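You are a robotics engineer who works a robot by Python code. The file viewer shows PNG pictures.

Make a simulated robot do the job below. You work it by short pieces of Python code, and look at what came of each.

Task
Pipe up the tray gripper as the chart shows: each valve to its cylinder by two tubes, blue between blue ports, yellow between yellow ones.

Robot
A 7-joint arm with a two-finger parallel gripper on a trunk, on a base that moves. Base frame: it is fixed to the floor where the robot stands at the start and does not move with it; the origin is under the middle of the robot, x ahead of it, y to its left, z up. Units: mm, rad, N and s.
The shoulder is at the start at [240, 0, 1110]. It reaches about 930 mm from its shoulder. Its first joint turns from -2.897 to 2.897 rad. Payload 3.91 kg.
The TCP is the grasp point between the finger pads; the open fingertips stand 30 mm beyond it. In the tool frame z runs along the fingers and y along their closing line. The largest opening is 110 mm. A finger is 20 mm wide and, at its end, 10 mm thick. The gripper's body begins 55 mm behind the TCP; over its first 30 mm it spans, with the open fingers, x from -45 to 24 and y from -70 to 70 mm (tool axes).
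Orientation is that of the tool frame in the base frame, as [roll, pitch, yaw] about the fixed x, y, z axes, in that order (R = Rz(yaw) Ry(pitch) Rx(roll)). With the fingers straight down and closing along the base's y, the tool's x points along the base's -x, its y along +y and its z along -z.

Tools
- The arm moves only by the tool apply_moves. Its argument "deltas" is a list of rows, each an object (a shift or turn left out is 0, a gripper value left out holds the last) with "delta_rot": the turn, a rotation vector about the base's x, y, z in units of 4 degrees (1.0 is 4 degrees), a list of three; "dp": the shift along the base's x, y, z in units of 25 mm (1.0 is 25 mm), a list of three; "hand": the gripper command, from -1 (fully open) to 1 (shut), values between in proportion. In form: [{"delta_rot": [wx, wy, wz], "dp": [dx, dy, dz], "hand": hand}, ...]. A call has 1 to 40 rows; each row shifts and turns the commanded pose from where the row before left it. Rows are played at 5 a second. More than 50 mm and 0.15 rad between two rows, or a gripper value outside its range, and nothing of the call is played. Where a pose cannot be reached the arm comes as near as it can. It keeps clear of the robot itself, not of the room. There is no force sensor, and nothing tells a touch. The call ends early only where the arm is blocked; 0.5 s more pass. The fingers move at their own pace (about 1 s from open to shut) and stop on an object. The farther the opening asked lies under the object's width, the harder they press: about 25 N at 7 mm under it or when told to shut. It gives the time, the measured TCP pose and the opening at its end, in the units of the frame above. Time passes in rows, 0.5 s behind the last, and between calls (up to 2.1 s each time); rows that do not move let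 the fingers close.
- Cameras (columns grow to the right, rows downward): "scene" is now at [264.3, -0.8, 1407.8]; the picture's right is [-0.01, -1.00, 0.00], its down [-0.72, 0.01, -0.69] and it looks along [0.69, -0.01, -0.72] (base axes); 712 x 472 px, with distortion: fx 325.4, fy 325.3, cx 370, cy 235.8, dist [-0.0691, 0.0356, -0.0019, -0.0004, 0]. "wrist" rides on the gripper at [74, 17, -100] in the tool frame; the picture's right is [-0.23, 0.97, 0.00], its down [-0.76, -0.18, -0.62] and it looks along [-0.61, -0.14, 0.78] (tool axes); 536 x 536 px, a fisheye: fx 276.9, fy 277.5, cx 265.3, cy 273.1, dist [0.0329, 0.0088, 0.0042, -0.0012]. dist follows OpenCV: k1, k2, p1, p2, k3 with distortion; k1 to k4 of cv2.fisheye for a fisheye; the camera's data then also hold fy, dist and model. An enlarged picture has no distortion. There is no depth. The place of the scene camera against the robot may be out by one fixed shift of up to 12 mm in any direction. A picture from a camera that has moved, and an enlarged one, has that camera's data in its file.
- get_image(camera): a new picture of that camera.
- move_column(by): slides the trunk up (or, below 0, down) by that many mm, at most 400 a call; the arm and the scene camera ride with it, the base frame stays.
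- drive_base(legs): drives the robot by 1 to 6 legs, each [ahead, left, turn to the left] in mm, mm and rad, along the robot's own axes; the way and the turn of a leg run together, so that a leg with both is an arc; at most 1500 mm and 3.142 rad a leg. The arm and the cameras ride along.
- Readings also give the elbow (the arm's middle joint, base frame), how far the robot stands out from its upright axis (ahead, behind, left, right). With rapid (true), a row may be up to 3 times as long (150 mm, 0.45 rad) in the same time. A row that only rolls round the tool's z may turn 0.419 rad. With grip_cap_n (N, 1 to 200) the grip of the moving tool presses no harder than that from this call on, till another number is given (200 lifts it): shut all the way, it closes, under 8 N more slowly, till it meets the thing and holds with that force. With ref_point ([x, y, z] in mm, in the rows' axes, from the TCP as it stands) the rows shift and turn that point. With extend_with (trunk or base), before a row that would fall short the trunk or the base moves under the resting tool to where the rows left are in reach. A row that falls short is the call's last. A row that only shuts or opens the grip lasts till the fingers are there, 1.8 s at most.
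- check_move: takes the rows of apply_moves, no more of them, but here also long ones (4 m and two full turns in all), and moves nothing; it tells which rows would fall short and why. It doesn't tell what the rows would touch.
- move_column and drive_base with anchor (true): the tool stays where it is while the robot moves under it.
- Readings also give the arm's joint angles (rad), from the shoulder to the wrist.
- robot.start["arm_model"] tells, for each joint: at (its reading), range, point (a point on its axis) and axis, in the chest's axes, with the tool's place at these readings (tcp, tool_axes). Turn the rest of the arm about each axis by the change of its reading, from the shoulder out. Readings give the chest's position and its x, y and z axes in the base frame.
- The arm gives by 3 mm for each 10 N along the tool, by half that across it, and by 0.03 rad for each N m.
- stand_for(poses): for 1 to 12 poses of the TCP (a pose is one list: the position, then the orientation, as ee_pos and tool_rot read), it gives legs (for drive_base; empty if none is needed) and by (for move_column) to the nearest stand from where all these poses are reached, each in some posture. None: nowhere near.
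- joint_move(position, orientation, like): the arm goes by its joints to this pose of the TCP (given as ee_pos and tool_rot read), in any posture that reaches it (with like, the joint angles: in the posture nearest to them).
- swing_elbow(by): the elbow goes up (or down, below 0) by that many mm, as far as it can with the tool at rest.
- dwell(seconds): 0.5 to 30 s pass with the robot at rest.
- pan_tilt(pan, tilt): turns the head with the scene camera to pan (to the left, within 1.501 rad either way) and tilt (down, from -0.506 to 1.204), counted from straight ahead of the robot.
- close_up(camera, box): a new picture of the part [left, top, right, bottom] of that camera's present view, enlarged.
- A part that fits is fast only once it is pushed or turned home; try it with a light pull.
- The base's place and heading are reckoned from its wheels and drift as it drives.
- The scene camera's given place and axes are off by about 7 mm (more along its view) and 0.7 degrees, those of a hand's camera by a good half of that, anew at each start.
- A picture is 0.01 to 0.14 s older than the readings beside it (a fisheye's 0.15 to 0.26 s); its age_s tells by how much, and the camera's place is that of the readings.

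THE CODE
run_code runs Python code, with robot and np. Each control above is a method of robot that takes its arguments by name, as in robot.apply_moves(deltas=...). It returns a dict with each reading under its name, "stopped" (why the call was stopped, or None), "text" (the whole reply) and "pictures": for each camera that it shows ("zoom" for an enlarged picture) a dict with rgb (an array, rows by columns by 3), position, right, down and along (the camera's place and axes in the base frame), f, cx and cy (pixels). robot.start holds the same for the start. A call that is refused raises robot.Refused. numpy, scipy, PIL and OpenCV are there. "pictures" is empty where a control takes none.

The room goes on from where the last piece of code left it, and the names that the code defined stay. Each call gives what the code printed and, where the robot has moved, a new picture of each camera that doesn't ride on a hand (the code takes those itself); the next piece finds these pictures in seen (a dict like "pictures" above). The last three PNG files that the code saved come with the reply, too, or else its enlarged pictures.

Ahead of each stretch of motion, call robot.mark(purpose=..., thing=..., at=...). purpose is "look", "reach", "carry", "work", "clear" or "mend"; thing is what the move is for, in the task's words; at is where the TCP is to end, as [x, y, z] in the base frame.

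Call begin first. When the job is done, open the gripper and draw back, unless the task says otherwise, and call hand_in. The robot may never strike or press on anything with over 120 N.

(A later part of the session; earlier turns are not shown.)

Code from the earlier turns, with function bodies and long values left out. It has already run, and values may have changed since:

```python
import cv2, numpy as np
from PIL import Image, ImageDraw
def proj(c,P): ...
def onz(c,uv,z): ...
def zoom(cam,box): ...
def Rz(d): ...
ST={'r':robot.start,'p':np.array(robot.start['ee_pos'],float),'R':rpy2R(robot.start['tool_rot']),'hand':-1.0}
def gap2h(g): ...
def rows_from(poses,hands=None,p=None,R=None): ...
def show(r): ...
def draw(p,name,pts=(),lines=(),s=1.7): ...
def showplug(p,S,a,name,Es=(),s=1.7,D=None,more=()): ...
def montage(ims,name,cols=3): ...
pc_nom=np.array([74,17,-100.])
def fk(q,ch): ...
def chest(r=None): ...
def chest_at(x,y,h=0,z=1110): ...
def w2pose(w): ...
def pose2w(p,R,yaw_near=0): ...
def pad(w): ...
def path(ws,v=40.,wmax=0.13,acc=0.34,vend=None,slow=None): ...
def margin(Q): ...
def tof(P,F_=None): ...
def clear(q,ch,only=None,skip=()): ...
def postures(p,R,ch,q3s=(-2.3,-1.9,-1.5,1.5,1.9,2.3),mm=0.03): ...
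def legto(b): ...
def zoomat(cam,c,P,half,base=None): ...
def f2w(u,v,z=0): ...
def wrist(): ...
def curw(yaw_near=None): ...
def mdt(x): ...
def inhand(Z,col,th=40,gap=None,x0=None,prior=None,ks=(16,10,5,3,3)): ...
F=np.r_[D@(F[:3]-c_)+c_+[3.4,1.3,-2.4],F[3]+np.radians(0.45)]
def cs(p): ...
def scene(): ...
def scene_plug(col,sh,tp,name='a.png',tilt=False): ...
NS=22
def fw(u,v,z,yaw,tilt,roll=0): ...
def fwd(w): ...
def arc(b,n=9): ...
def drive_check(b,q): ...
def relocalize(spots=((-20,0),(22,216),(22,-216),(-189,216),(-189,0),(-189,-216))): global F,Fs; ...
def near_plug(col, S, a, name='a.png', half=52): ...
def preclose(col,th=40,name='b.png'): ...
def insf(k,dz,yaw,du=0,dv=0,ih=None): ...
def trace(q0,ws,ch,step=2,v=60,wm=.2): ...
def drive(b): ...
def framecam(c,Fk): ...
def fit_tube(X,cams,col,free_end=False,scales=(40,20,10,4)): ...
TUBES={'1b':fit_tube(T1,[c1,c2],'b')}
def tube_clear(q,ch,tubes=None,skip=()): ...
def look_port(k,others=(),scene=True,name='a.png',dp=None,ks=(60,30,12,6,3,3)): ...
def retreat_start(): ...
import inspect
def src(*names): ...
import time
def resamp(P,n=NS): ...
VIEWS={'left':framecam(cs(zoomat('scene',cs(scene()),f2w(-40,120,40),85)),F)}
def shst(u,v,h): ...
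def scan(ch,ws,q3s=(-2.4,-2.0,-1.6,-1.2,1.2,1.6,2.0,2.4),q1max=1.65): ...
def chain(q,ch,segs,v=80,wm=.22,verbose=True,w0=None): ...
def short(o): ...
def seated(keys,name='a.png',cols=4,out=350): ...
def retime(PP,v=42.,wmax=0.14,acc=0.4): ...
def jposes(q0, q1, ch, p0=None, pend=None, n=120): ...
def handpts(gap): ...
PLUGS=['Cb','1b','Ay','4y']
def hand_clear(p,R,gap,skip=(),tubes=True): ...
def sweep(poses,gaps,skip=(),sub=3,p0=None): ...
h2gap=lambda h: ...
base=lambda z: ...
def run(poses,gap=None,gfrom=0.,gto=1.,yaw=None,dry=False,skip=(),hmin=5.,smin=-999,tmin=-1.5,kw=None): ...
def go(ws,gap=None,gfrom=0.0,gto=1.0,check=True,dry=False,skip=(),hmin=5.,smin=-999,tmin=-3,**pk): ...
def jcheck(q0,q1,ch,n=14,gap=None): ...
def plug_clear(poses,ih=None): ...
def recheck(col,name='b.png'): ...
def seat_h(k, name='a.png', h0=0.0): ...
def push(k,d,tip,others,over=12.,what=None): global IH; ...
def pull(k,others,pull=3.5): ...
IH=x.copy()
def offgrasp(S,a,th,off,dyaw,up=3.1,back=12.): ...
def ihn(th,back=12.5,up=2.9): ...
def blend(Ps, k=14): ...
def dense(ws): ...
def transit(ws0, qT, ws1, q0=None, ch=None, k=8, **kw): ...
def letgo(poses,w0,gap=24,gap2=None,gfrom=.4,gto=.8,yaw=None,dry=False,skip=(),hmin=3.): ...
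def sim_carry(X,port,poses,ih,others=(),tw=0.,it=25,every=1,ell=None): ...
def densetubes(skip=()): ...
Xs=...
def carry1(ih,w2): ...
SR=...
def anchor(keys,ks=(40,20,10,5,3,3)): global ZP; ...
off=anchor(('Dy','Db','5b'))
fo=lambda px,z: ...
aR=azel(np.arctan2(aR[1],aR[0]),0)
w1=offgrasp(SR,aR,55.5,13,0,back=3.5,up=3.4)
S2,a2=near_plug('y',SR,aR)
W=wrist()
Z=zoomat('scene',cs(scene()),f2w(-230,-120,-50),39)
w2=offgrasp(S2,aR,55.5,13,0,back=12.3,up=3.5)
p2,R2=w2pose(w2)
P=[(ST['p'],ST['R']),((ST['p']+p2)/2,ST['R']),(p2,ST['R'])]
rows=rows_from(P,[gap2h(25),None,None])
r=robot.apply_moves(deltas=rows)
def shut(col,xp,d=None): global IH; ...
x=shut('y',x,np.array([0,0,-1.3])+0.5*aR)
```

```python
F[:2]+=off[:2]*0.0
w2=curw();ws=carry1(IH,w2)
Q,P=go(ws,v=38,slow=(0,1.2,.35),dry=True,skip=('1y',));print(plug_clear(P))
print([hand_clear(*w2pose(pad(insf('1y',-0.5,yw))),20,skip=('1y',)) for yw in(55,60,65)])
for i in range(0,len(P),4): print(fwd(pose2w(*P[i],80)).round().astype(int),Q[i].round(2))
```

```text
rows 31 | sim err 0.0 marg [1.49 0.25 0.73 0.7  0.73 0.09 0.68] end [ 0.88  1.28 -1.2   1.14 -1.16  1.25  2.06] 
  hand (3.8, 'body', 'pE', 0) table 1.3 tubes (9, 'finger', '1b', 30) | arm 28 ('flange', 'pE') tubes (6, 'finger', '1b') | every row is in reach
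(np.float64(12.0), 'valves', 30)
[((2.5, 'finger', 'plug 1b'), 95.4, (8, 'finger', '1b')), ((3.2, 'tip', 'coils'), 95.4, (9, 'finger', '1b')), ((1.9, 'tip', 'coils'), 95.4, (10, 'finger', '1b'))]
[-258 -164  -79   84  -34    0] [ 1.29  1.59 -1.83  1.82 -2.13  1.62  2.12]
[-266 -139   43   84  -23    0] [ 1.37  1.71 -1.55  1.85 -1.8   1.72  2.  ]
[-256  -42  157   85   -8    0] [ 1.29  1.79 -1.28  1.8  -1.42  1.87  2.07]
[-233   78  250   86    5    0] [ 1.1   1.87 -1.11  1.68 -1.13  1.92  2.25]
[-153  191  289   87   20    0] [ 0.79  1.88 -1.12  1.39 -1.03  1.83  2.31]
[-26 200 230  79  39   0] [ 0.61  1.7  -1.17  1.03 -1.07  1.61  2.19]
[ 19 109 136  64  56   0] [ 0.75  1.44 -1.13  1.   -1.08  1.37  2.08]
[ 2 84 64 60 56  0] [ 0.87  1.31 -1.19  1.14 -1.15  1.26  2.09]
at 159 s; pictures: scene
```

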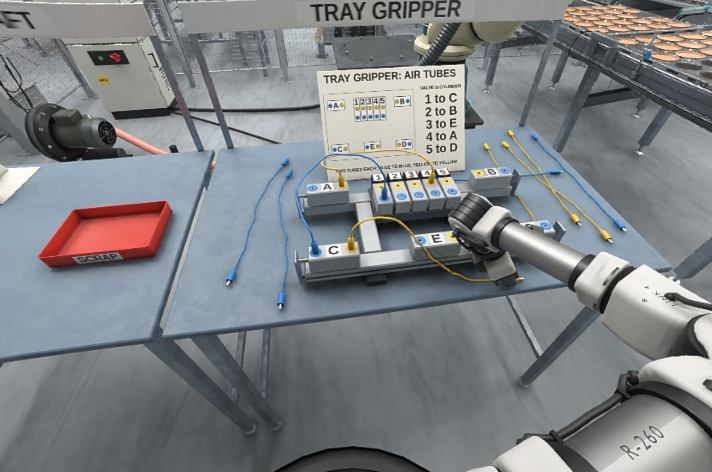

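```python
robot.mark(purpose='carry',thing='yellow tube plug to valve 1 yellow port',at=[float(v) for v in w2pose(pad(ws[-1]))[0]])
r=go(ws,v=38,slow=(0,1.2,.35),skip=('1y',),hmin=3)
x=recheck('y')
ST['off']=np.zeros(3);oth=('2y','2b','3y','3b')
d,tip,Zh=look_port('1y',oth)
```

```text
rows 31 | sim err 0.0 marg [1.49 0.25 0.73 0.7  0.73 0.09 0.68] end [ 0.88  1.28 -1.2   1.14 -1.16  1.25  2.06] 
  hand (3.8, 'body', 'pE', 0) table 1.3 tubes (9, 'finger', '1b', 30) | arm 28 ('flange', 'pE') tubes (6, 'finger', '1b') | every row is in reach
t 166.1 pos [877.4, 21.2, 998.4] rot [-3.125, 0.977, -1.975] gap 12.6 q [0.899, 1.318, -1.278, 1.154, -1.089, 1.194, 2.046] elbow [450.0, -158.8, 1071.4] chest [110.4, 101.0, 1150.9] stopped None
   err [ 0.413  1.195 -0.686] [-0.206 -0.611 -0.532]
in hand: shoulder [13.106 -0.037 39.119] angle 56.57 side 0.16 | tips 16.0 behind shoulder, axis 0.4 below tips, y at grip -0.09 e 0.30 142
pnp [-4.433  0.186 -1.799 -0.001 -0.016 -0.01 ] [('1y', 111, 0.94), ('2y', 110, 0.8), ('2b', 110, 0.68), ('3y', 102, 0.54), ('3b', 92, 0.7)]
shoulder - port [ 5.076 -5.198 24.894] tip [ 5.16  -5.287 11.401] | tool - commanded [ 4.481 -4.807 -1.052]
at 166 s; pictures: scene, b.png, a.png
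```

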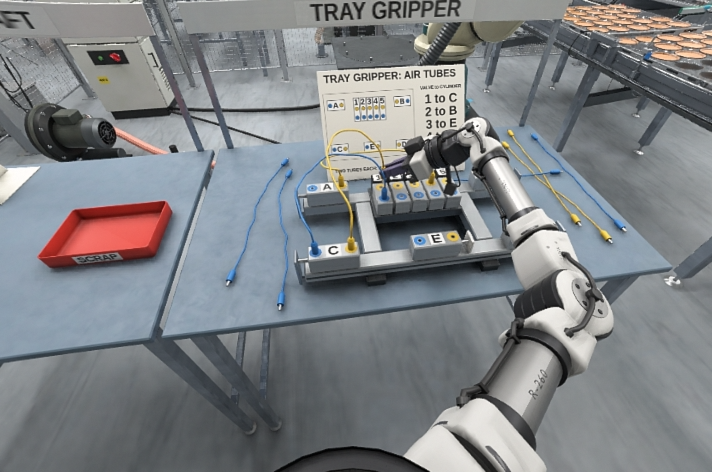

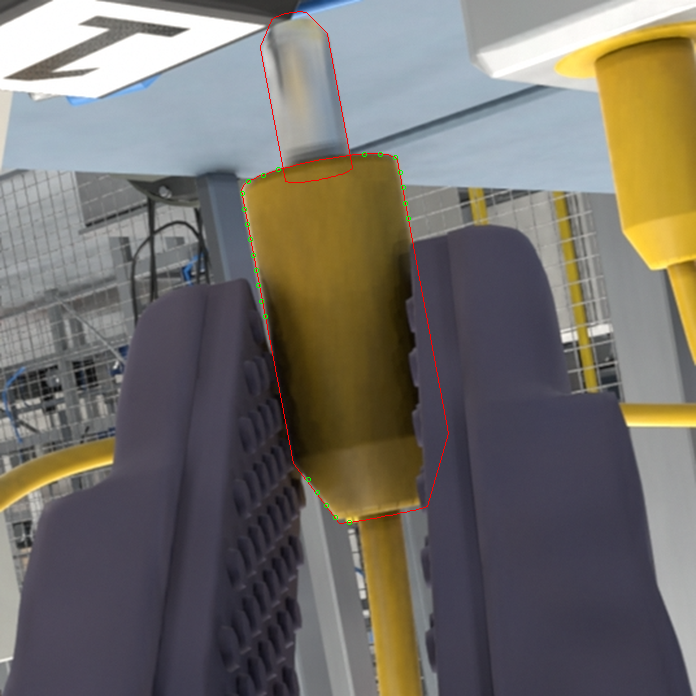

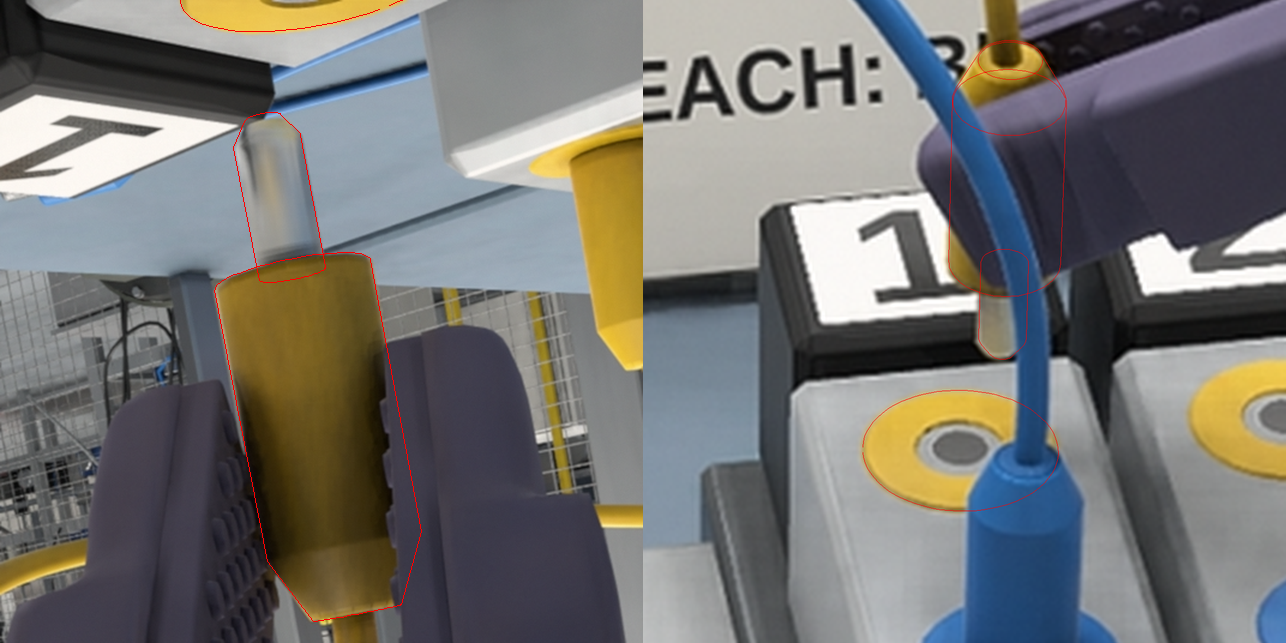

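```python
s_=inspect.getsource(push).replace("H,Tb,So=sweep(P[:-3],13,skip=(k[0] if k[0] in 'ABCDE' else 'valves',))","H,Tb,So=sweep([(p+off,R) for p,R in P[:-3]],13,skip=(k[0] if k[0] in 'ABCDE' else 'valves',)+tuple(skip),p0=(ST['p']+off,ST['R']))").replace("what=None):","what=None,skip=()):")
exec(s_);PUSHSRC=s_
d=d+0.3*np.r_[np.cos(np.radians(66.6)),np.sin(np.radians(66.6)),0];tip=tip+0.3*np.r_[np.cos(np.radians(66.6)),np.sin(np.radians(66.6)),0]
hh=push('1y',d,tip,oth,over=12,what='yellow tube plug into valve 1 yellow port',skip=('1y',))
if abs(hh)<0.9: pull('1y',oth)
```

```text
tilt fix 0.0 hand (6.7, 'tip', 'coils', 4) (10, 'finger', '1b', 1)
t 167.9 pos [870.2, 24.1, 973.1] rot [-3.109, 1.006, -1.966] gap 12.5 q [0.922, 1.26, -1.295, 1.185, -1.098, 1.152, 2.014] elbow [440.8, -163.2, 1048.2] chest [108.7, 102.5, 1151.1] stopped None
   err [-1.55  -0.872 10.908] [ 1.133 -1.713 -0.793]
pnp [ 2.143 -4.174 -1.471 -0.029 -0.014 -0.014] [('1y', 61, 0.26), ('2y', 66, 0.19), ('2b', 65, 0.27), ('3y', 72, 0.34), ('3b', 55, 0.47)]
shoulder - port [-0.619 -0.55   0.116] tip [ -0.29   -0.346 -13.373] | tool - commanded [ 3.329 -5.789 10.339]
plug stands 0.15 over the port (e 0.41 n 180)
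t 168.6 pos [872.5, 25.4, 975.0] rot [-3.125, 0.983, -1.978] gap 12.9 q [0.92, 1.278, -1.304, 1.192, -1.105, 1.159, 2.039] elbow [442.9, -164.6, 1055.9] chest [111.2, 101.2, 1150.8] stopped None
   err [ 0.75   0.428 -2.692] [ 0.109 -0.744 -0.706]
pnp [ 2.575 -1.073 -0.451 -0.008 -0.018 -0.01 ] [('1y', 62, 0.32), ('2y', 68, 0.19), ('2b', 68, 0.32), ('3y', 83, 0.44), ('3b', 57, 0.55)]
shoulder - port [-0.487 -0.302  0.073] tip [ -0.363  -0.315 -13.42 ] | tool - commanded [ 3.97  -5.023 -4.645]
plug stands 0.14 over the port (e 0.40 n 171)
HOLDS | pull taken up 3.6 mm
at 169 s; pictures: scene, a.png, b.png
```

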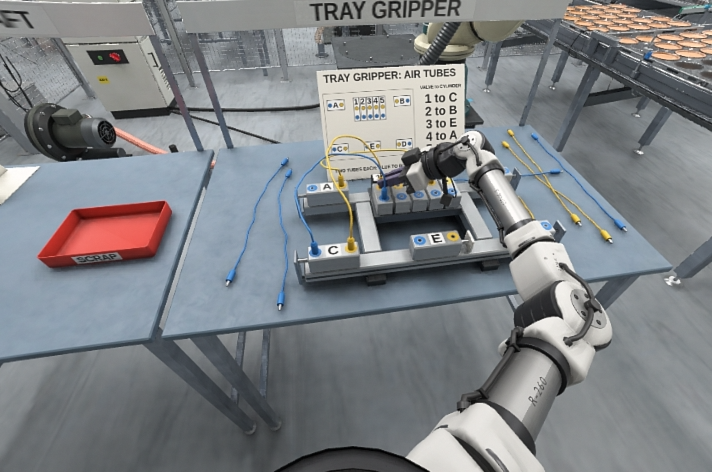

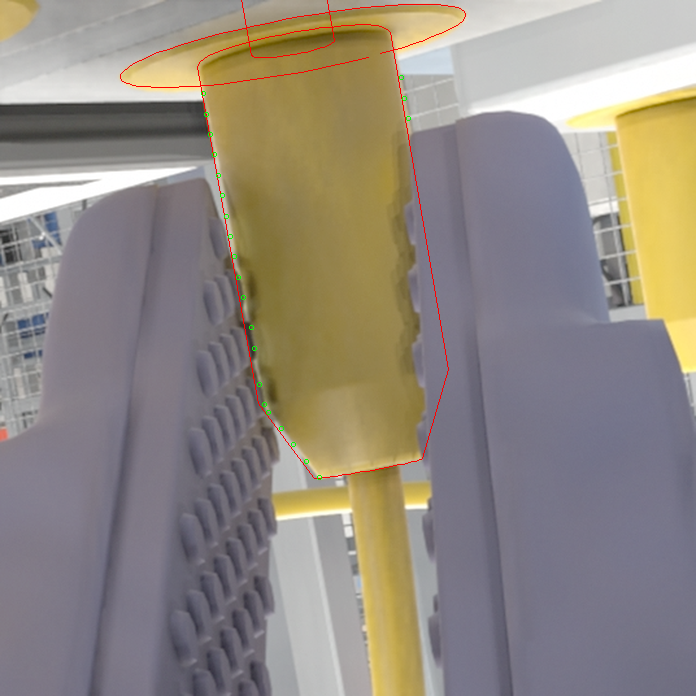

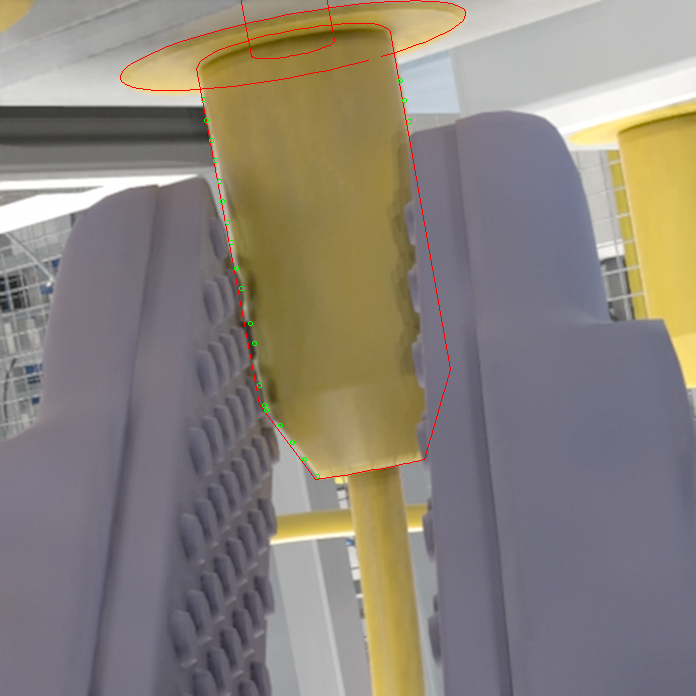

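```python
F[:2]+=off[:2]
c0=cs(scene());VIEWS['back']=framecam(cs(zoomat('scene',c0,f2w(-60,150,50),75)),F)
Z=zoomat('scene',c0,f2w(100,-400,-90),70);Image.fromarray(Z['rgb']).resize((1424,950),Image.LANCZOS).save('a.png');Zr=cs(Z)
TUBES['1y']=fit_tube(Xs[-1],[VIEWS['back']],'y',scales=(20,10,4))
draw(VIEWS['back'],'b.png',lines=[proj(VIEWS['back'],TUBES[k]) for k in TUBES],s=1.6);print(TUBES['1y'][::2].round().astype(int).tolist())
```

```text
[[-189, 180, 30], [-172, 177, 65], [-141, 181, 87], [-105, 192, 95], [-68, 202, 94], [-30, 211, 89], [6, 208, 81], [30, 179, 89], [41, 145, 107], [30, 111, 95], [12, 92, 66], [0, 84, 30]]
at 169 s; pictures: a.png, b.png
```

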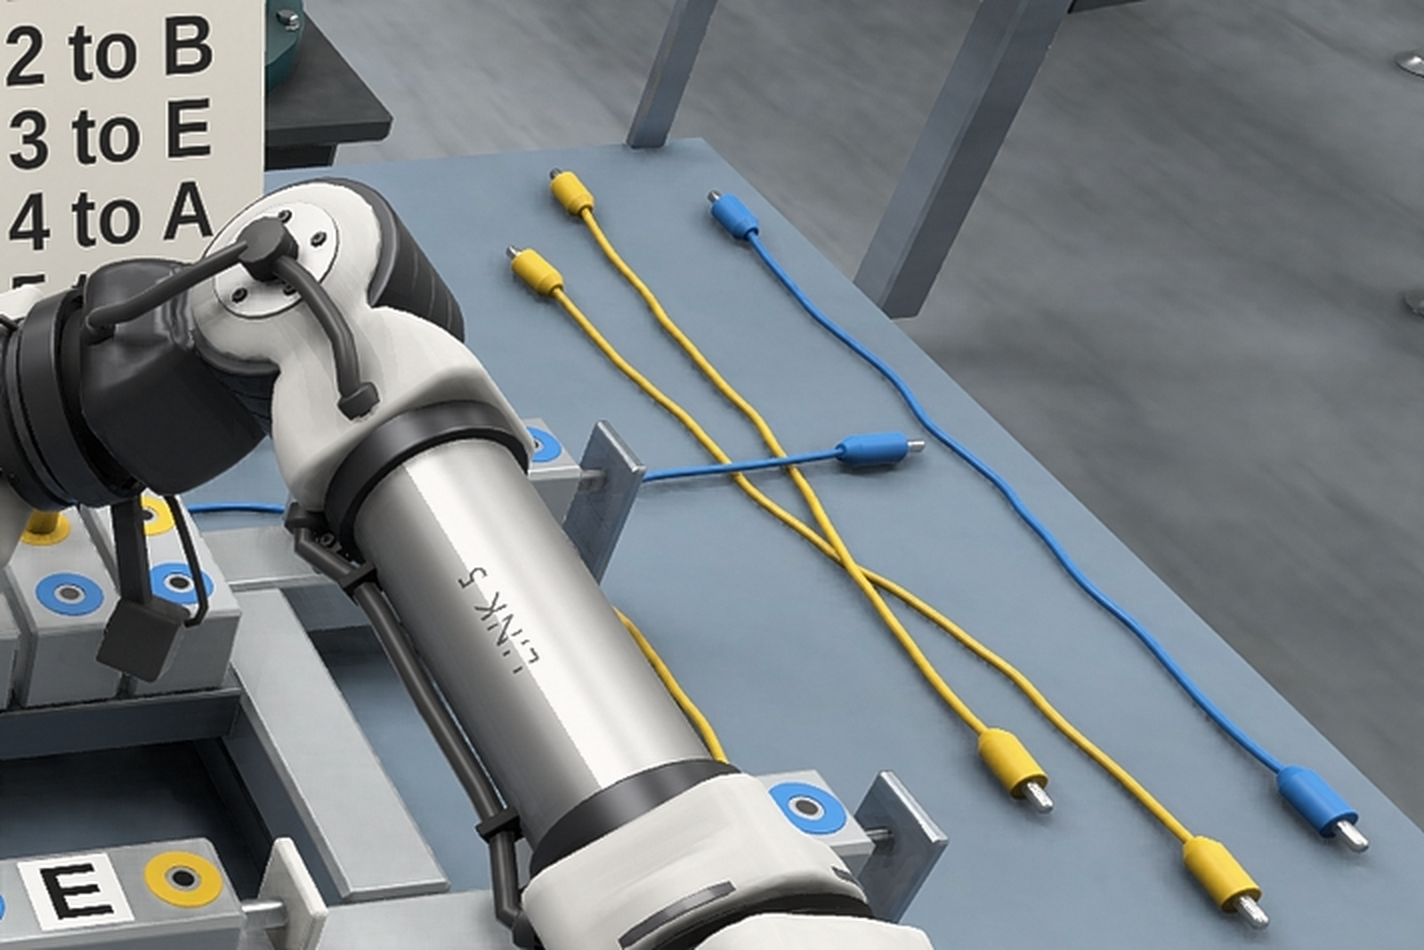

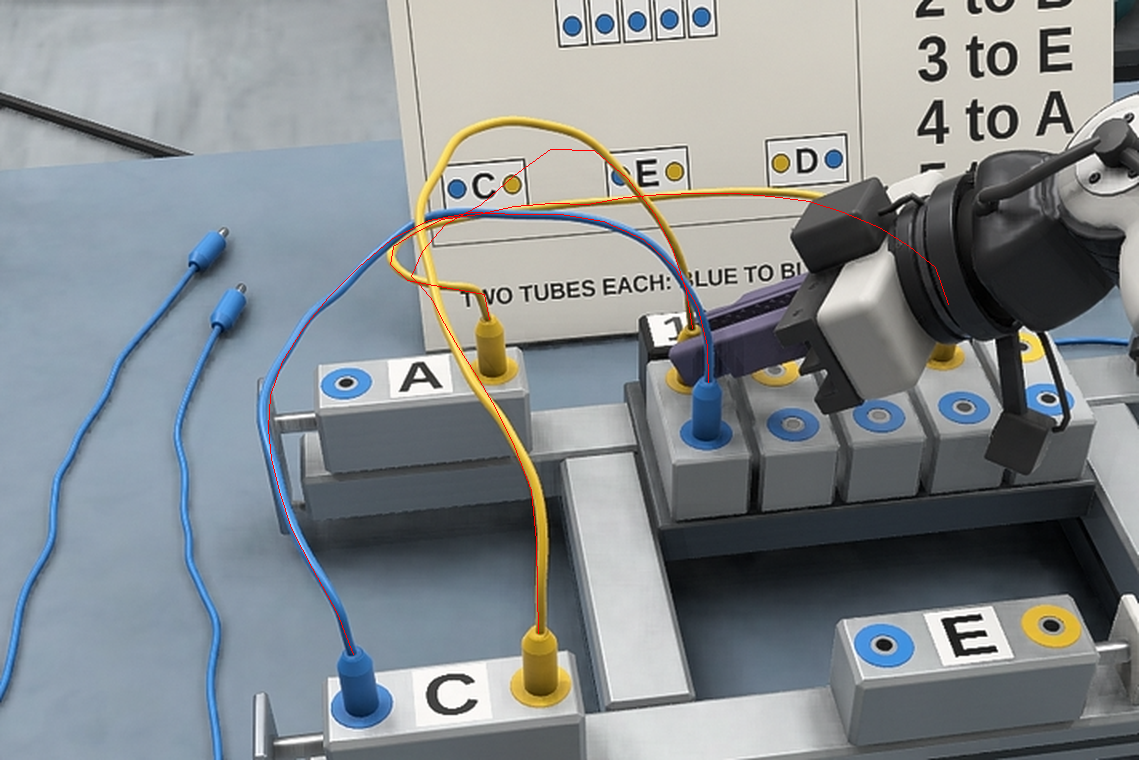

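```python
def px2f(c,px,z=-86.5,s=2.): return tof(onz(c,np.array(px)/s,F[2]+z)).round()
for n_,px in dict(YR1f=(570,192),YR1n=(1012,760),YR2f=(535,270),YR2n=(1222,875),R1f=(735,215),R1n=(1315,800),R2r=(872,448),R2m=(230,508)).items(): print(n_,px2f(Zr,px))
print('right edge',px2f(Zr,(880,312),-93),px2f(Zr,(1400,806),-93))
X0=resamp([[-189,180,30],[-172,177,68],[-135,183,92],[-90,200,100],[-45,215,115],[-5,208,140],[22,175,150],[28,135,135],[14,98,90],[0,84,30]])
TUBES['1y']=fit_tube(X0,[VIEWS['back']],'y',scales=(10,4));print(TUBES['1y'][::3].round().astype(int).tolist())
mir=lambda X:X*[1,-1,1]
REAL=(dict(TUBES),list(PLUGS))
def yawscan(k,th=42,yaws=range(-180,180,15),back=13.):
    out=[];ih=ihn(th,back)
    for yw in yaws:
        sk=(k[0] if k[0] in 'ABCDE' else 'valves',);h=[hand_clear(*w2pose(pad(insf(k,dz,yw,ih=ih))),g,skip=sk) for dz,g in((0,19),(26,13),(60,13),(100,13))]
        hard=min(x[0][0] for x in h);soft=min(x[2][0] for x in h[:2]);soft2=min(x[2][0] for x in h[2:]);out.append('%d:%s'%(yw,'x' if hard<1.5 else '%d/%d'%(min(soft,40),min(soft2,40))))
    print(k,th,' '.join(o for o in out if 'x' not in o))
try:
    yawscan('Db');PLUGS.append('Db');yawscan('5b');PLUGS.append('5b');TUBES['5b']=mir(TUBES['1b'])
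    yawscan('By');PLUGS.append('By');yawscan('2y');PLUGS.append('2y');TUBES['2y']=mir(TUBES['4y'])+np.outer(np.sin(np.linspace(0,np.pi,NS+1)),[0,0,15])
    yawscan('Dy');PLUGS.append('Dy');yawscan('5y');yawscan('5y',32);PLUGS.append('5y');TUBES['5y']=mir(TUBES['1y'])
    yawscan('Bb');PLUGS.append('Bb');yawscan('2b');yawscan('3y')
finally:
    TUBES=dict(REAL[0]);PLUGS[:]=REAL[1]
```

```text
YR1f [ 356. -458.  -86.]
YR1n [ -99. -428.  -86.]
YR2f [ 282. -403.  -86.]
YR2n [-170. -469.  -86.]
R1f [ 319. -535.  -86.]
R1n [-138. -532.  -86.]
R2r [ 108. -490.  -86.]
R2m [ 109. -176.  -86.]
right edge [ 227. -567.  -93.] [-141. -571.  -93.]
[[-189, 180, 30], [-167, 177, 82], [-117, 193, 105], [-61, 207, 114], [-6, 199, 128], [33, 158, 125], [33, 111, 92], [13, 88, 43]]
Db 42 -180:40/40 -165:40/40 -150:40/40 -135:40/40 -120:40/40 -105:40/40 -90:40/40 -75:40/40 -60:40/40 -45:40/40 -30:40/40 -15:40/40 0:40/40 15:40/40 30:40/40 45:40/40 60:40/40 75:40/40 90:40/40 105:40/40 120:40/40 135:40/40 150:40/40 165:40/40
5b 42 -180:16/40 -165:13/40 -150:17/40 -135:2/39 -120:0/36 -105:5/40 -90:0/28 -75:8/32 -60:31/40 -45:35/40 -30:39/40 -15:40/40 0:40/40 15:40/40 30:40/40 45:40/40 60:40/40 75:40/40 90:40/40 105:40/40 120:39/40 135:35/40 150:32/40 165:26/40
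By 42 -180:40/22 -165:40/20 -150:37/17 -135:25/12 -120:7/6 -105:1/2 -90:1/0 -75:0/2 -60:0/0 -45:0/0 -30:0/-1 -15:1/1 0:1/1 15:2/0 30:0/0 45:0/0 60:0/-1 75:1/2 90:2/-1 105:1/3 120:12/7 135:29/12 150:37/17 165:40/20
2y 42 -180:-1/32 -165:1/26 -30:1/21 -15:4/25 0:16/29 15:22/34 30:23/39 45:26/40 60:23/40 165:-1/35
Dy 42 -180:7/17 -165:9/19 -150:1/18 -135:2/28 -120:40/40 -105:40/40 -90:40/40 -75:40/40 -60:40/40 -45:40/40 -30:40/40 -15:40/40 0:40/40 15:40/40 30:36/40 45:23/40 60:7/40 75:1/40 90:3/40 105:3/40 120:2/40 135:2/27 150:0/18 165:0/16
5y 42 -180:2/17 -165:0/21 0:-1/-1 60:-1/-1 165:0/14
5y 32 -180:2/18 -60:3/12 -30:0/6 -15:0/2 0:-1/2 15:0/1 30:0/0 60:-1/2 75:0/0
Bb 42 -180:2/18 -165:0/18 -150:0/19 -135:0/2 -120:0/0 -105:0/0 -90:0/1 -75:-1/0 -60:-1/0 -45:-1/0 -30:-1/-1 -15:-1/0 0:0/2 15:0/2 30:0/7 45:0/15 60:3/19 75:17/23 90:25/26 105:23/28 120:21/27 135:19/25 150:15/21 165:10/19
2b 42 -180:0/27 -90:1/2 -30:10/25 -15:14/27 0:19/30 15:22/31 30:24/33 45:27/36 60:24/40 75:22/40 90:7/25 105:0/5 120:-1/12
3y 42 -180:0/31 -165:1/29 -30:1/33 -15:14/36 0:19/39 15:15/37 30:2/35 165:0/31
at 169 s; pictures: none, as the robot has not moved
```

```python
ih0=ihn(41,13)
def keyposes():
    G=lambda u,v,ys:[fw(u,v,-83,y,-50) for y in ys];I=lambda k,ys:[insf(k,10,y,ih=ih0) for y in ys]
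    return dict(G1=G(108,-478,[90]),Db=I('Db',[60,90,120]),G2a=G(115,-350,[-170]),G2b=G(115,-350,[-110]),b5=I('5b',[-45,0,45]),G3=G(-102,-428,[0]),Dy=I('Dy',[-90,-45,0,40]),G4=G(110,-400,[170]),y5=I('5y',[135,155]),
       G5=G(-173,-469,[15]),By=I('By',[140,170]),G6=G(282,-403,[180]),y2=I('2y',[0,30,60]),G7=G(-141,-532,[5]),Bb=I('Bb',[80,120]),G8=G(290,-510,[175]),b2=I('2b',[-20,20,60]),G9=G(256,-327,[180]),y3=I('3y',[0]),Ey=I('Ey',[-90,-45,0,45]))
KP=keyposes()
def pm_(w,ch,q3s=(-2.4,-2.1,-1.8,-1.5,-1.2,-.9)):
    qs=[q for q in postures(*w2pose(pad(w)),ch,q3s,0.02) if abs(q[0])<1.65]
    return max([min(margin(q)[[3,5]].min(),0.9) for q in qs if clear(q,ch,'arm')[0]>15] or [-1])
t0=time.time();print('        ',' '.join('%4s'%k for k in KP))
for st in((-480,-300,0),(-540,-300,0),(-480,-400,0),(-520,-450,10),(-450,-500,20),(-480,-560,25),(-400,-620,35),(-330,-700,50)):
    ch=chest_at(*shst(*st),z=1153);print(st,' '.join('%4.2f'%max(pm_(w,ch) for w in ws_) for ws_ in KP.values()))
print(time.time()-t0)
```

```text
G1   Db  G2a  G2b   b5   G3   Dy   G4   y5   G5   By   G6   y2   G7   Bb   G8   b2   G9   y3   Ey
(-480, -300, 0) 0.52 0.34 0.57 0.90 0.25 0.33 0.11 0.55 0.76 0.42 0.57 0.90 0.58 0.31 0.75 0.90 0.60 0.90 0.54 0.28
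(-540, -300, 0) 0.53 0.53 0.78 0.90 0.49 0.19 0.19 0.75 0.58 0.32 0.37 0.90 0.81 0.20 0.90 0.73 0.63 0.90 0.70 0.21
(-480, -400, 0) 0.44 0.30 0.54 0.90 0.48 0.41 0.13 0.53 0.79 0.49 0.63 0.90 0.77 0.39 0.87 0.90 0.70 0.90 0.80 0.32
(-520, -450, 10) 0.39 0.45 0.70 0.90 0.71 0.34 0.23 0.69 0.64 0.44 0.49 0.90 0.90 0.35 0.82 0.90 0.90 0.90 0.90 0.34
(-450, -500, 20) 0.37 0.26 0.50 0.85 0.70 0.53 0.23 0.50 0.85 0.61 0.73 0.90 0.90 0.54 0.90 0.90 0.89 0.90 0.90 0.38
(-480, -560, 25) 0.31 0.43 0.67 0.90 0.72 0.48 0.31 0.67 0.68 0.56 0.60 0.90 0.90 0.51 0.90 0.90 0.90 0.90 0.86 0.57
(-400, -620, 35) 0.30 0.31 0.53 0.70 0.72 0.69 0.24 0.54 0.90 0.64 0.83 0.90 0.90 0.65 0.90 0.90 0.90 0.90 0.76 0.69
(-330, -700, 50) 0.26 0.34 0.54 0.56 0.89 0.80 0.47 0.56 0.90 0.59 0.90 0.90 0.90 0.52 0.88 0.78 0.90 0.90 -1.00 0.90
6.658008575439453
at 169 s; pictures: none, as the robot has not moved
```

```python
bR=shst(-470,-530,22);print(bR,legto(bR))
cWf=W;ls=[]
for bb in arc(bR,5):
    C=np.array([[bb[0]+400*np.cos(t),bb[1]+400*np.sin(t),0] for t in np.linspace(0,2*np.pi,50)]);ls.append(proj(cWf,C))
draw(cWf,'a.png',lines=ls,s=2)
print(drive_check(bR,np.array(ST['r']['joint angles'])))
```

```text
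(np.float64(277.0094593762731), np.float64(-731.2837688173316), np.float64(0.49891170713279737)) [98.75380867597606, -892.5211385379065, 0.5179117071327973]
[(696, 430, 21, [-1, 90, 18]), (746, 439, 11, [8, 36, 18]), (803, 442, 37, [21, -17, 18]), (766, 417, 27, [37, -70, 18]), (687, 384, 10, [56, -121, 18]), (612, 345, 22, [79, -171, 18]), (544, 300, 47, [104, -219, 18]), (485, 248, 74, [133, -265, 18]), (441, 191, 100, [165, -310, 18])]
at 169 s; pictures: a.png
```

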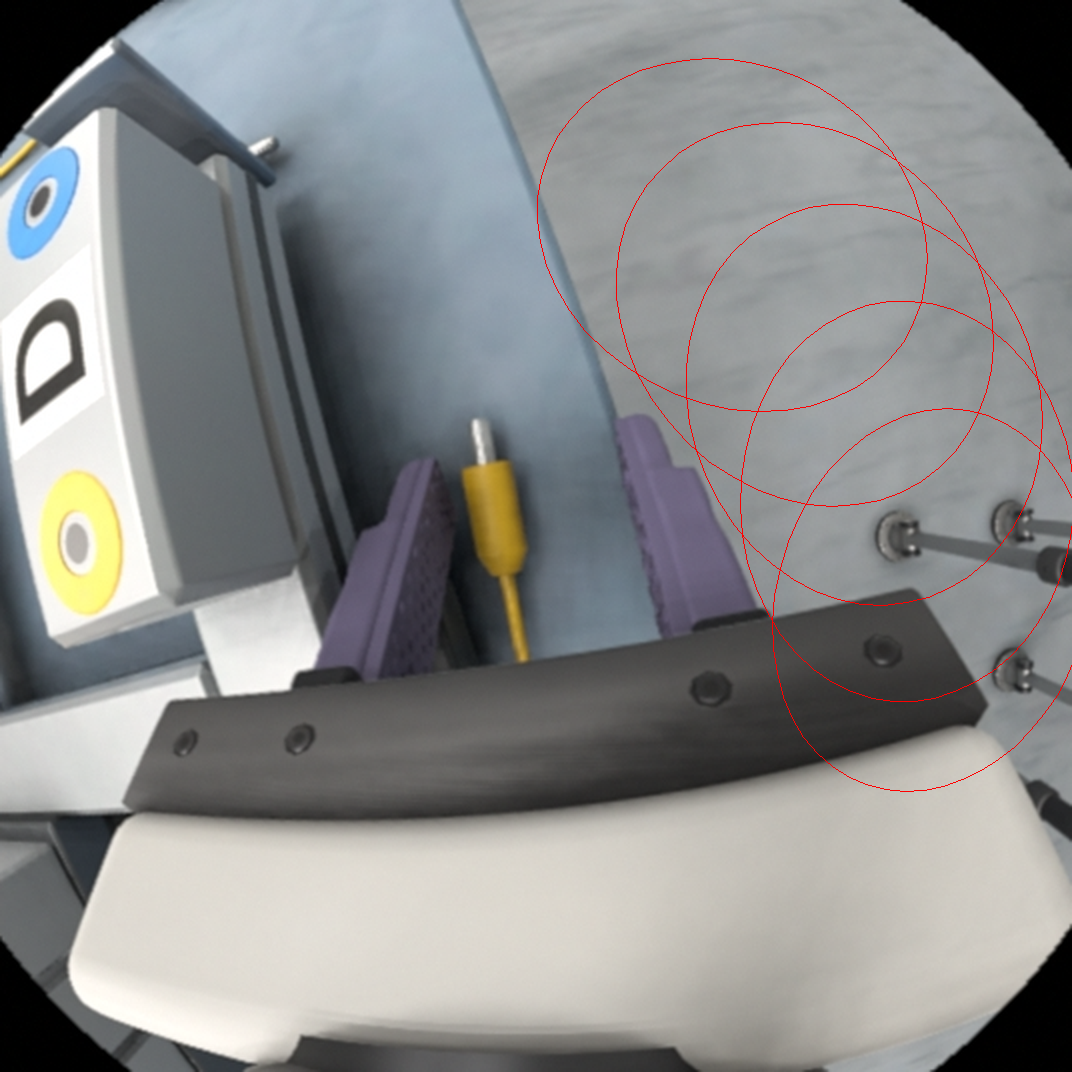

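```python
def before_drive(w,b):
    # the way point that the drive to b turns into w
    x,y,h=ST['r']['robot x, y, heading'];w=pad(w).copy();d=np.degrees(b[2]-h);w[:3]=Rz(-d)@(w[:3]-[b[0],b[1],0])+[x,y,0];w[3]-=d;return w
def drive_sweep(b,q,gap=28):
    z=chest()[0][2];bs=arc(b,25);PP=[fk(q,chest_at(*bb,z=z))[:2] for bb in bs]
    return sweep(PP[1:],gap,sub=1,p0=PP[0]),min(clear(q,chest_at(*bb,z=z),'arm') for bb in bs),min(tube_clear(q,chest_at(*bb,z=z)) for bb in bs)
w_,zt=retreat_start();print(fwd(w_))
wE=before_drive(fw(90,-450,150,90,-25),bR);print(fwd(wE))
P=path([w_,w_+np.r_[-22*zt+[0,0,14],0,0,0],w_+np.r_[-55*zt+[0,0,75],0,-6,0],wE],v=40,slow=(1,0,.4))
Q=letgo(P,w_,19,28,dry=True,skip=('1y','valves'));print(drive_sweep(bR,Q[-1]))
```

```text
[ 0.2 85.8 17.3 60.  55.9  0.1]
[-135.6    5.4  150.    60.3  -25.     0. ]
rows 19 | sim err 0.0 marg [1.9  0.16 0.87 1.14 1.47 0.11 0.54] end [ 0.77  2.   -1.7   1.35 -1.39  1.89  2.46] 
  hand (4.4, 'finger', 'plug 1b', 0) (21.9, 'tip', 'plug 1b', 0) table 99.3 tubes (8, 'finger', '1b', 0) (11, 'tip', '1b', 0) | arm 68 ('flange', 'valves') tubes (8, 'finger', '1b') | every row is in reach
(((146.0, 'tip', 'plug 4y', 3), 238.2, (148, 'body', '1b', 0)), (np.float64(246.42408702784223), 'flange', 'B'), (139, 'finger', '1b'))
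at 169 s; pictures: scene
```

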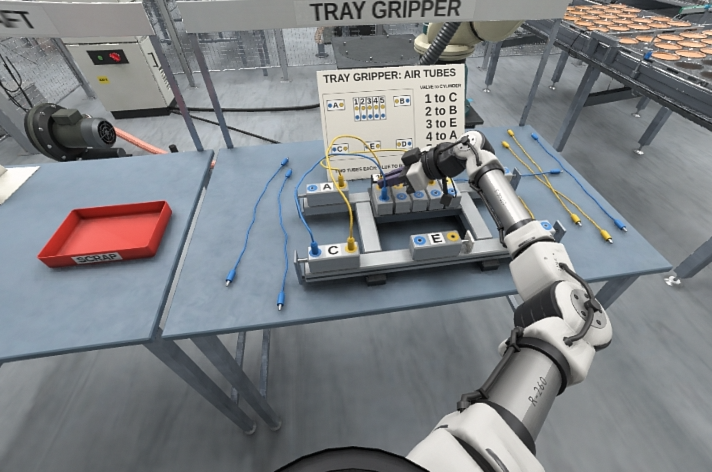

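```python
chR=chest_at(*bR,z=1151)
def carryDb(ih,u=108,v=-478): return [fw(u,v-8,-45,90,-46),fw(u+4,-570,90,90,-15),fw(u,-625,190,90,15),fw(-40,-560,170,90,30),fw(-160,-380,110,90,38),insf('Db',60,90,0,-25,ih),insf('Db',26,90,ih=ih)]
for th in(40,48):
    o,qe=chain(Q[-1],chR,[('in',[fw(100,-470,60,90,th-85),fw(108,-478,-15,90,th-90),fw(108,-478,-83,90,th-90)]),('Db',carryDb(ihn(th)))],w0=fw(90,-450,150,90,-25));print(th,short(o),qe.round(2))
trace(Q[-1],[fw(90,-450,150,90,-25),fw(100,-470,60,90,-45),fw(108,-478,-15,90,-50),fw(108,-478,-83,90,-50)]+carryDb(ih0),chR,step=2)
```

```text
40 in:0/0.06(J6)/0.7/41/0.1 Db:34/0.01(J7)/1.7/114/0.3 [ 1.23  1.82 -1.65  2.41 -1.33  0.63  2.99]
48 in:0/0.12(J6)/0.7/60/0.1 Db:23/0.06(J4)/1.7/114/0.3 [ 1.27  1.87 -1.74  2.45 -1.31  0.39  2.93]
   [  94 -460  113   90  -36] [ 0.68  1.97 -1.83  1.34 -1.49  1.93  2.48] 0 [-139 -596  341]
   [ 107 -477    1   90  -50] [ 0.55  1.79 -2.07  1.25 -1.66  1.92  2.54] 0 [-115 -557  274]
   [ 108 -484  -51   90  -47] [ 0.57  1.72 -2.08  1.25 -1.69  1.83  2.56] 0 [-112 -565  248]
   [ 111 -538   44   90  -27] [ 0.89  1.89 -1.85  1.42 -1.52  1.72  2.41] 0 [-153 -669  316]
   [ 110 -593  131   90   -5] [ 1.17  1.93 -1.59  1.37 -1.29  1.67  2.15] 0 [-207 -745  335]
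   [ 100 -622  189   90   18] [ 1.31  1.85 -1.4   1.24 -1.05  1.7   1.99] 0 [-237 -785  317]
   [ -10 -577  176   90   28] [ 1.61  1.76 -1.28  1.75 -0.93  1.54  2.2 ] 0 [-319 -850  287]
   [ -97 -500  150   90   34] [ 1.72  1.69 -1.25  2.13 -0.9   1.33  2.4 ] 0 [-356 -869  264]
   [-152 -399  117   90   37] [ 1.63  1.7  -1.32  2.38 -1.01  1.05  2.67] 0 [-326 -857  267]
   [-188 -291   80   90   41] [ 1.37  1.97 -1.53  2.49 -1.17  0.57  2.96] 0 [-258 -787  351]
   [-189 -255   39   90   41] [ 1.21  1.97 -1.71  2.42 -1.24  0.46  2.96] 26 [-218 -752  345]
at 169 s; pictures: none, as the robot has not moved
```

```python
robot.mark(purpose='clear',thing='yellow plug in valve 1',at=[float(v) for v in P[-1][0]])
r=letgo(P,w_,19,28,yaw=60.3,skip=('1y','valves'))
ds=drive_sweep(bR,np.array(r['joint angles']));print(ds);assert ds[0][0][0]>60
c0=cs(scene());VIEWS['back']=framecam(cs(zoomat('scene',c0,f2w(-60,120,50),80)),F)
robot.mark(purpose='reach',thing='right plug of the top blue tube on the right',at=[float(v) for v in f2w(108,-455,-64)])
r=drive(bR);relocalize();ZP=F[2]-86.5
Image.fromarray(scene()['rgb']).resize((1424,944),Image.LANCZOS).save('a.png')
```

```text
rows 19 | sim err 0.0 marg [1.9  0.16 0.87 1.14 1.47 0.11 0.54] end [ 0.77  2.   -1.7   1.35 -1.39  1.89  2.46] 
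  hand (4.4, 'finger', 'plug 1b', 0) (21.9, 'tip', 'plug 1b', 0) table 99.3 tubes (8, 'finger', '1b', 0) (11, 'tip', '1b', 0) | arm 68 ('flange', 'valves') tubes (8, 'finger', '1b') | every row is in reach
t 173.6 pos [759.8, -35.2, 1117.0] rot [-3.13, -0.434, -1.974] gap 27.5 q [0.773, 2.007, -1.695, 1.365, -1.393, 1.887, 2.464] elbow [465.2, -112.5, 1296.1] chest [112.1, 100.8, 1147.2] stopped None
   err [-1.045  0.854 -0.293]
(((145.3, 'tip', 'plug 4y', 3), 236.5, (147, 'body', '1b', 0)), (np.float64(245.02651229046228), 'flange', 'B'), (139, 'finger', '1b'))
t 181.0 pos [1027.9, -503.7, 1117.3] rot [-3.132, -0.433, -1.489] gap 27.5 q [0.773, 2.007, -1.695, 1.365, -1.393, 1.887, 2.464] elbow [804.4, -709.7, 1293.9] chest [390.2, -685.6, 1148.5] stopped None
  base [266.5, -750.1, 0.46]
rings ['5b', '4b', '3b', '2b', 'Ab', '5y', '3y', '2y', '3b', '2b', 'Ab', '2y', '5b', 'Bb', 'By', '5y', 'Eb', 'Ey', 'Dy'] worst 0.64 moved [15.23  -9.485  0.    -0.007]
robot in frame coordinates [-711. -630.] 20.2
at 181 s; pictures: scene, a.png
```

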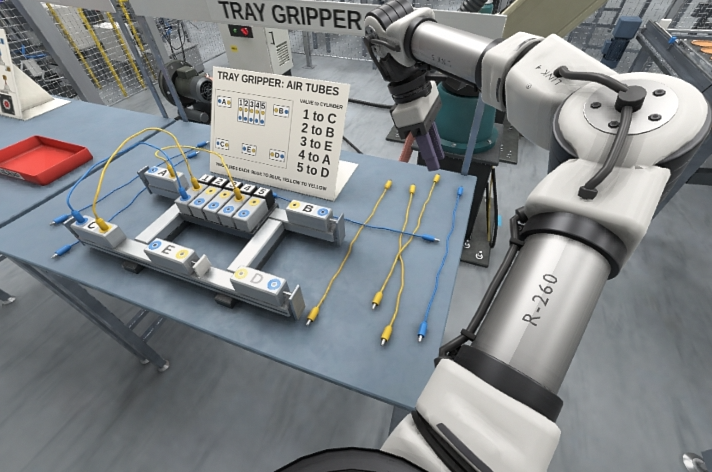

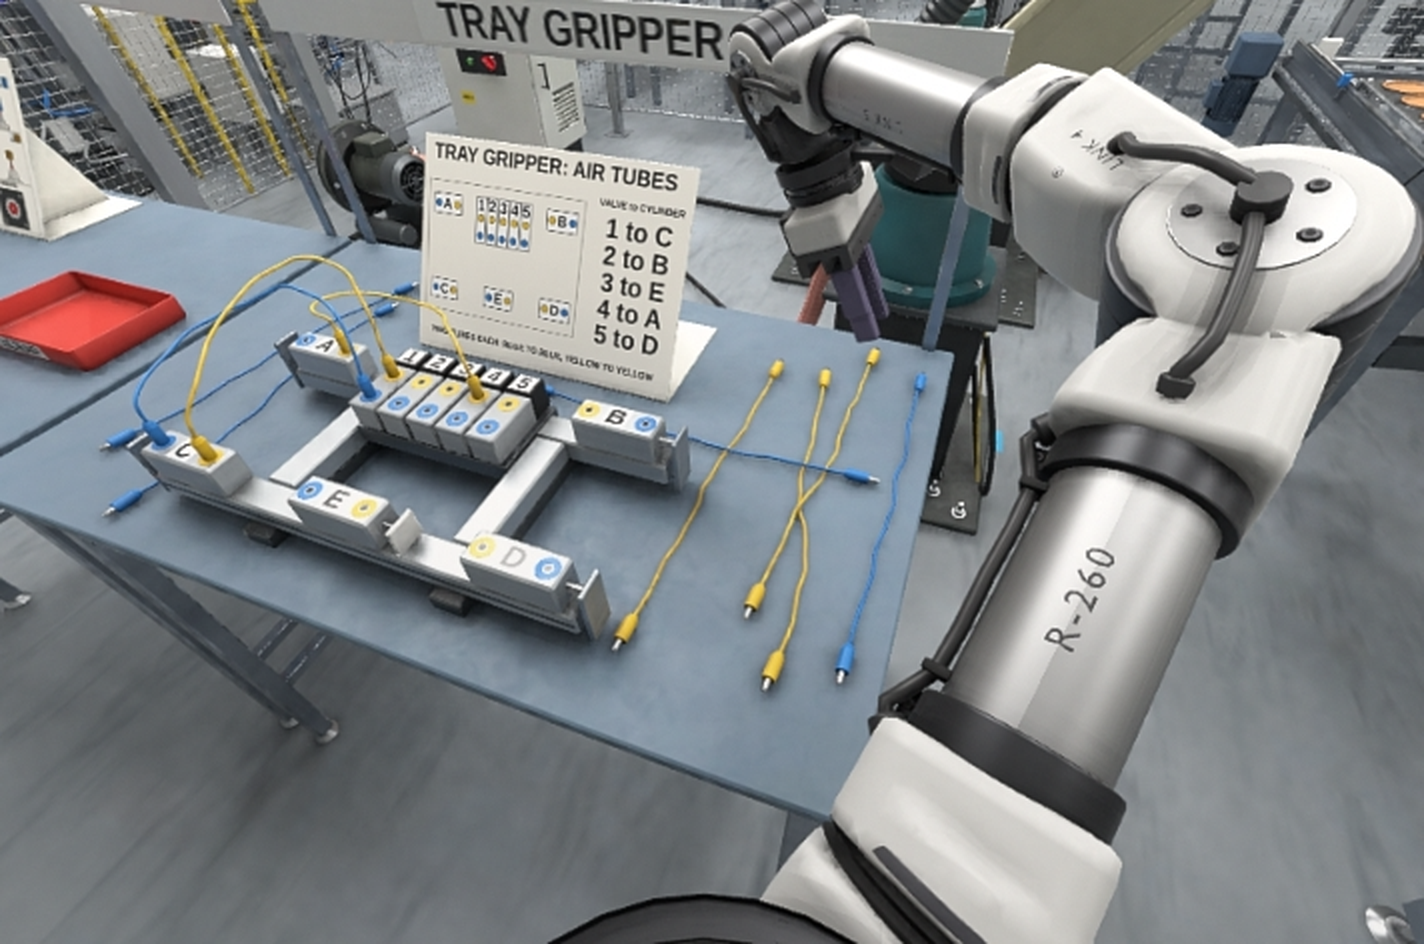

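```python
c0=cs(scene());VIEWS['right']=framecam(cs(zoomat('scene',c0,f2w(-60,120,50),70)),F)
def refit(keys,views,name='a.png',scales=(20,10,4)):
    for k in keys: TUBES[k]=fit_tube(TUBES[k],[VIEWS[v] for v in views],k[1],scales=scales);print(k,TUBES[k][::3].round().astype(int).tolist())
    montage([draw(VIEWS[v],None,lines=[proj(VIEWS[v],TUBES[k]) for k in TUBES],s=1.15) for v in views],name,2)
refit(['1b','4y','1y'],['back','right'])
LP={}
def quickplug(col,sh,tp):
    import io,contextlib
    with contextlib.redirect_stdout(io.StringIO()): S,a=scene_plug(col,np.array(sh)/2,np.array(tp)/2,name='c.png')
    return S,a,Image.open('c.png').resize((260,260))
ims=[]
for n_,col,sh,tp in(('R2r','b',(868,478),(879,481)),('YR3n','y',(621,638),(615,650)),('YR3f','y',(778,363),(781,358)),('YR1n','y',(751,606),(746,616)),('YR1f','y',(874,351),(876,346)),('YR2n','y',(769,677),(765,689)),('YR2f','y',(825,372),(825,366)),('R1n','b',(843,671),(841,683)),('R1f','b',(921,377),(922,371))):
    S,a,im=quickplug(col,sh,tp);LP[n_]=(tof(S),np.degrees(np.arctan2(a[1],a[0])-F[3]));ims.append(im);print(n_,LP[n_][0].round(),round(LP[n_][1]))
montage(ims,'c.png',5)
Z=zoomat('scene',c0,f2w(30,-80,-10),39);Image.fromarray(Z['rgb']).resize((1424,950),Image.LANCZOS).save('b.png');Zv=cs(Z)
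```

```text
1b [[-189, 252, 30], [-153, 266, 64], [-98, 281, 68], [-47, 263, 81], [-10, 221, 97], [0, 166, 101], [-17, 112, 93], [-39, 85, 49]]
4y [[22, 180, 30], [31, 218, 54], [83, 214, 41], [103, 162, 40], [93, 105, 45], [72, 52, 57], [37, 7, 68], [7, -30, 43]]
1y [[-189, 180, 30], [-162, 174, 78], [-113, 192, 100], [-59, 207, 112], [-4, 199, 126], [32, 157, 127], [24, 111, 97], [3, 89, 48]]
R2r [ 107. -501.  -86.] -90
YR3n [-193. -314.  -86.] -182
YR3f [ 289. -330.  -86.] -2
YR1n [-114. -424.  -86.] -183
YR1f [ 366. -457.  -86.] -3
YR2n [-183. -465.  -86.] -184
YR2f [ 292. -400.  -86.] 8
R1n [-152. -530.  -86.] -180
R1f [ 330. -533.  -86.] 0
at 181 s; pictures: a.png, c.png, b.png
```

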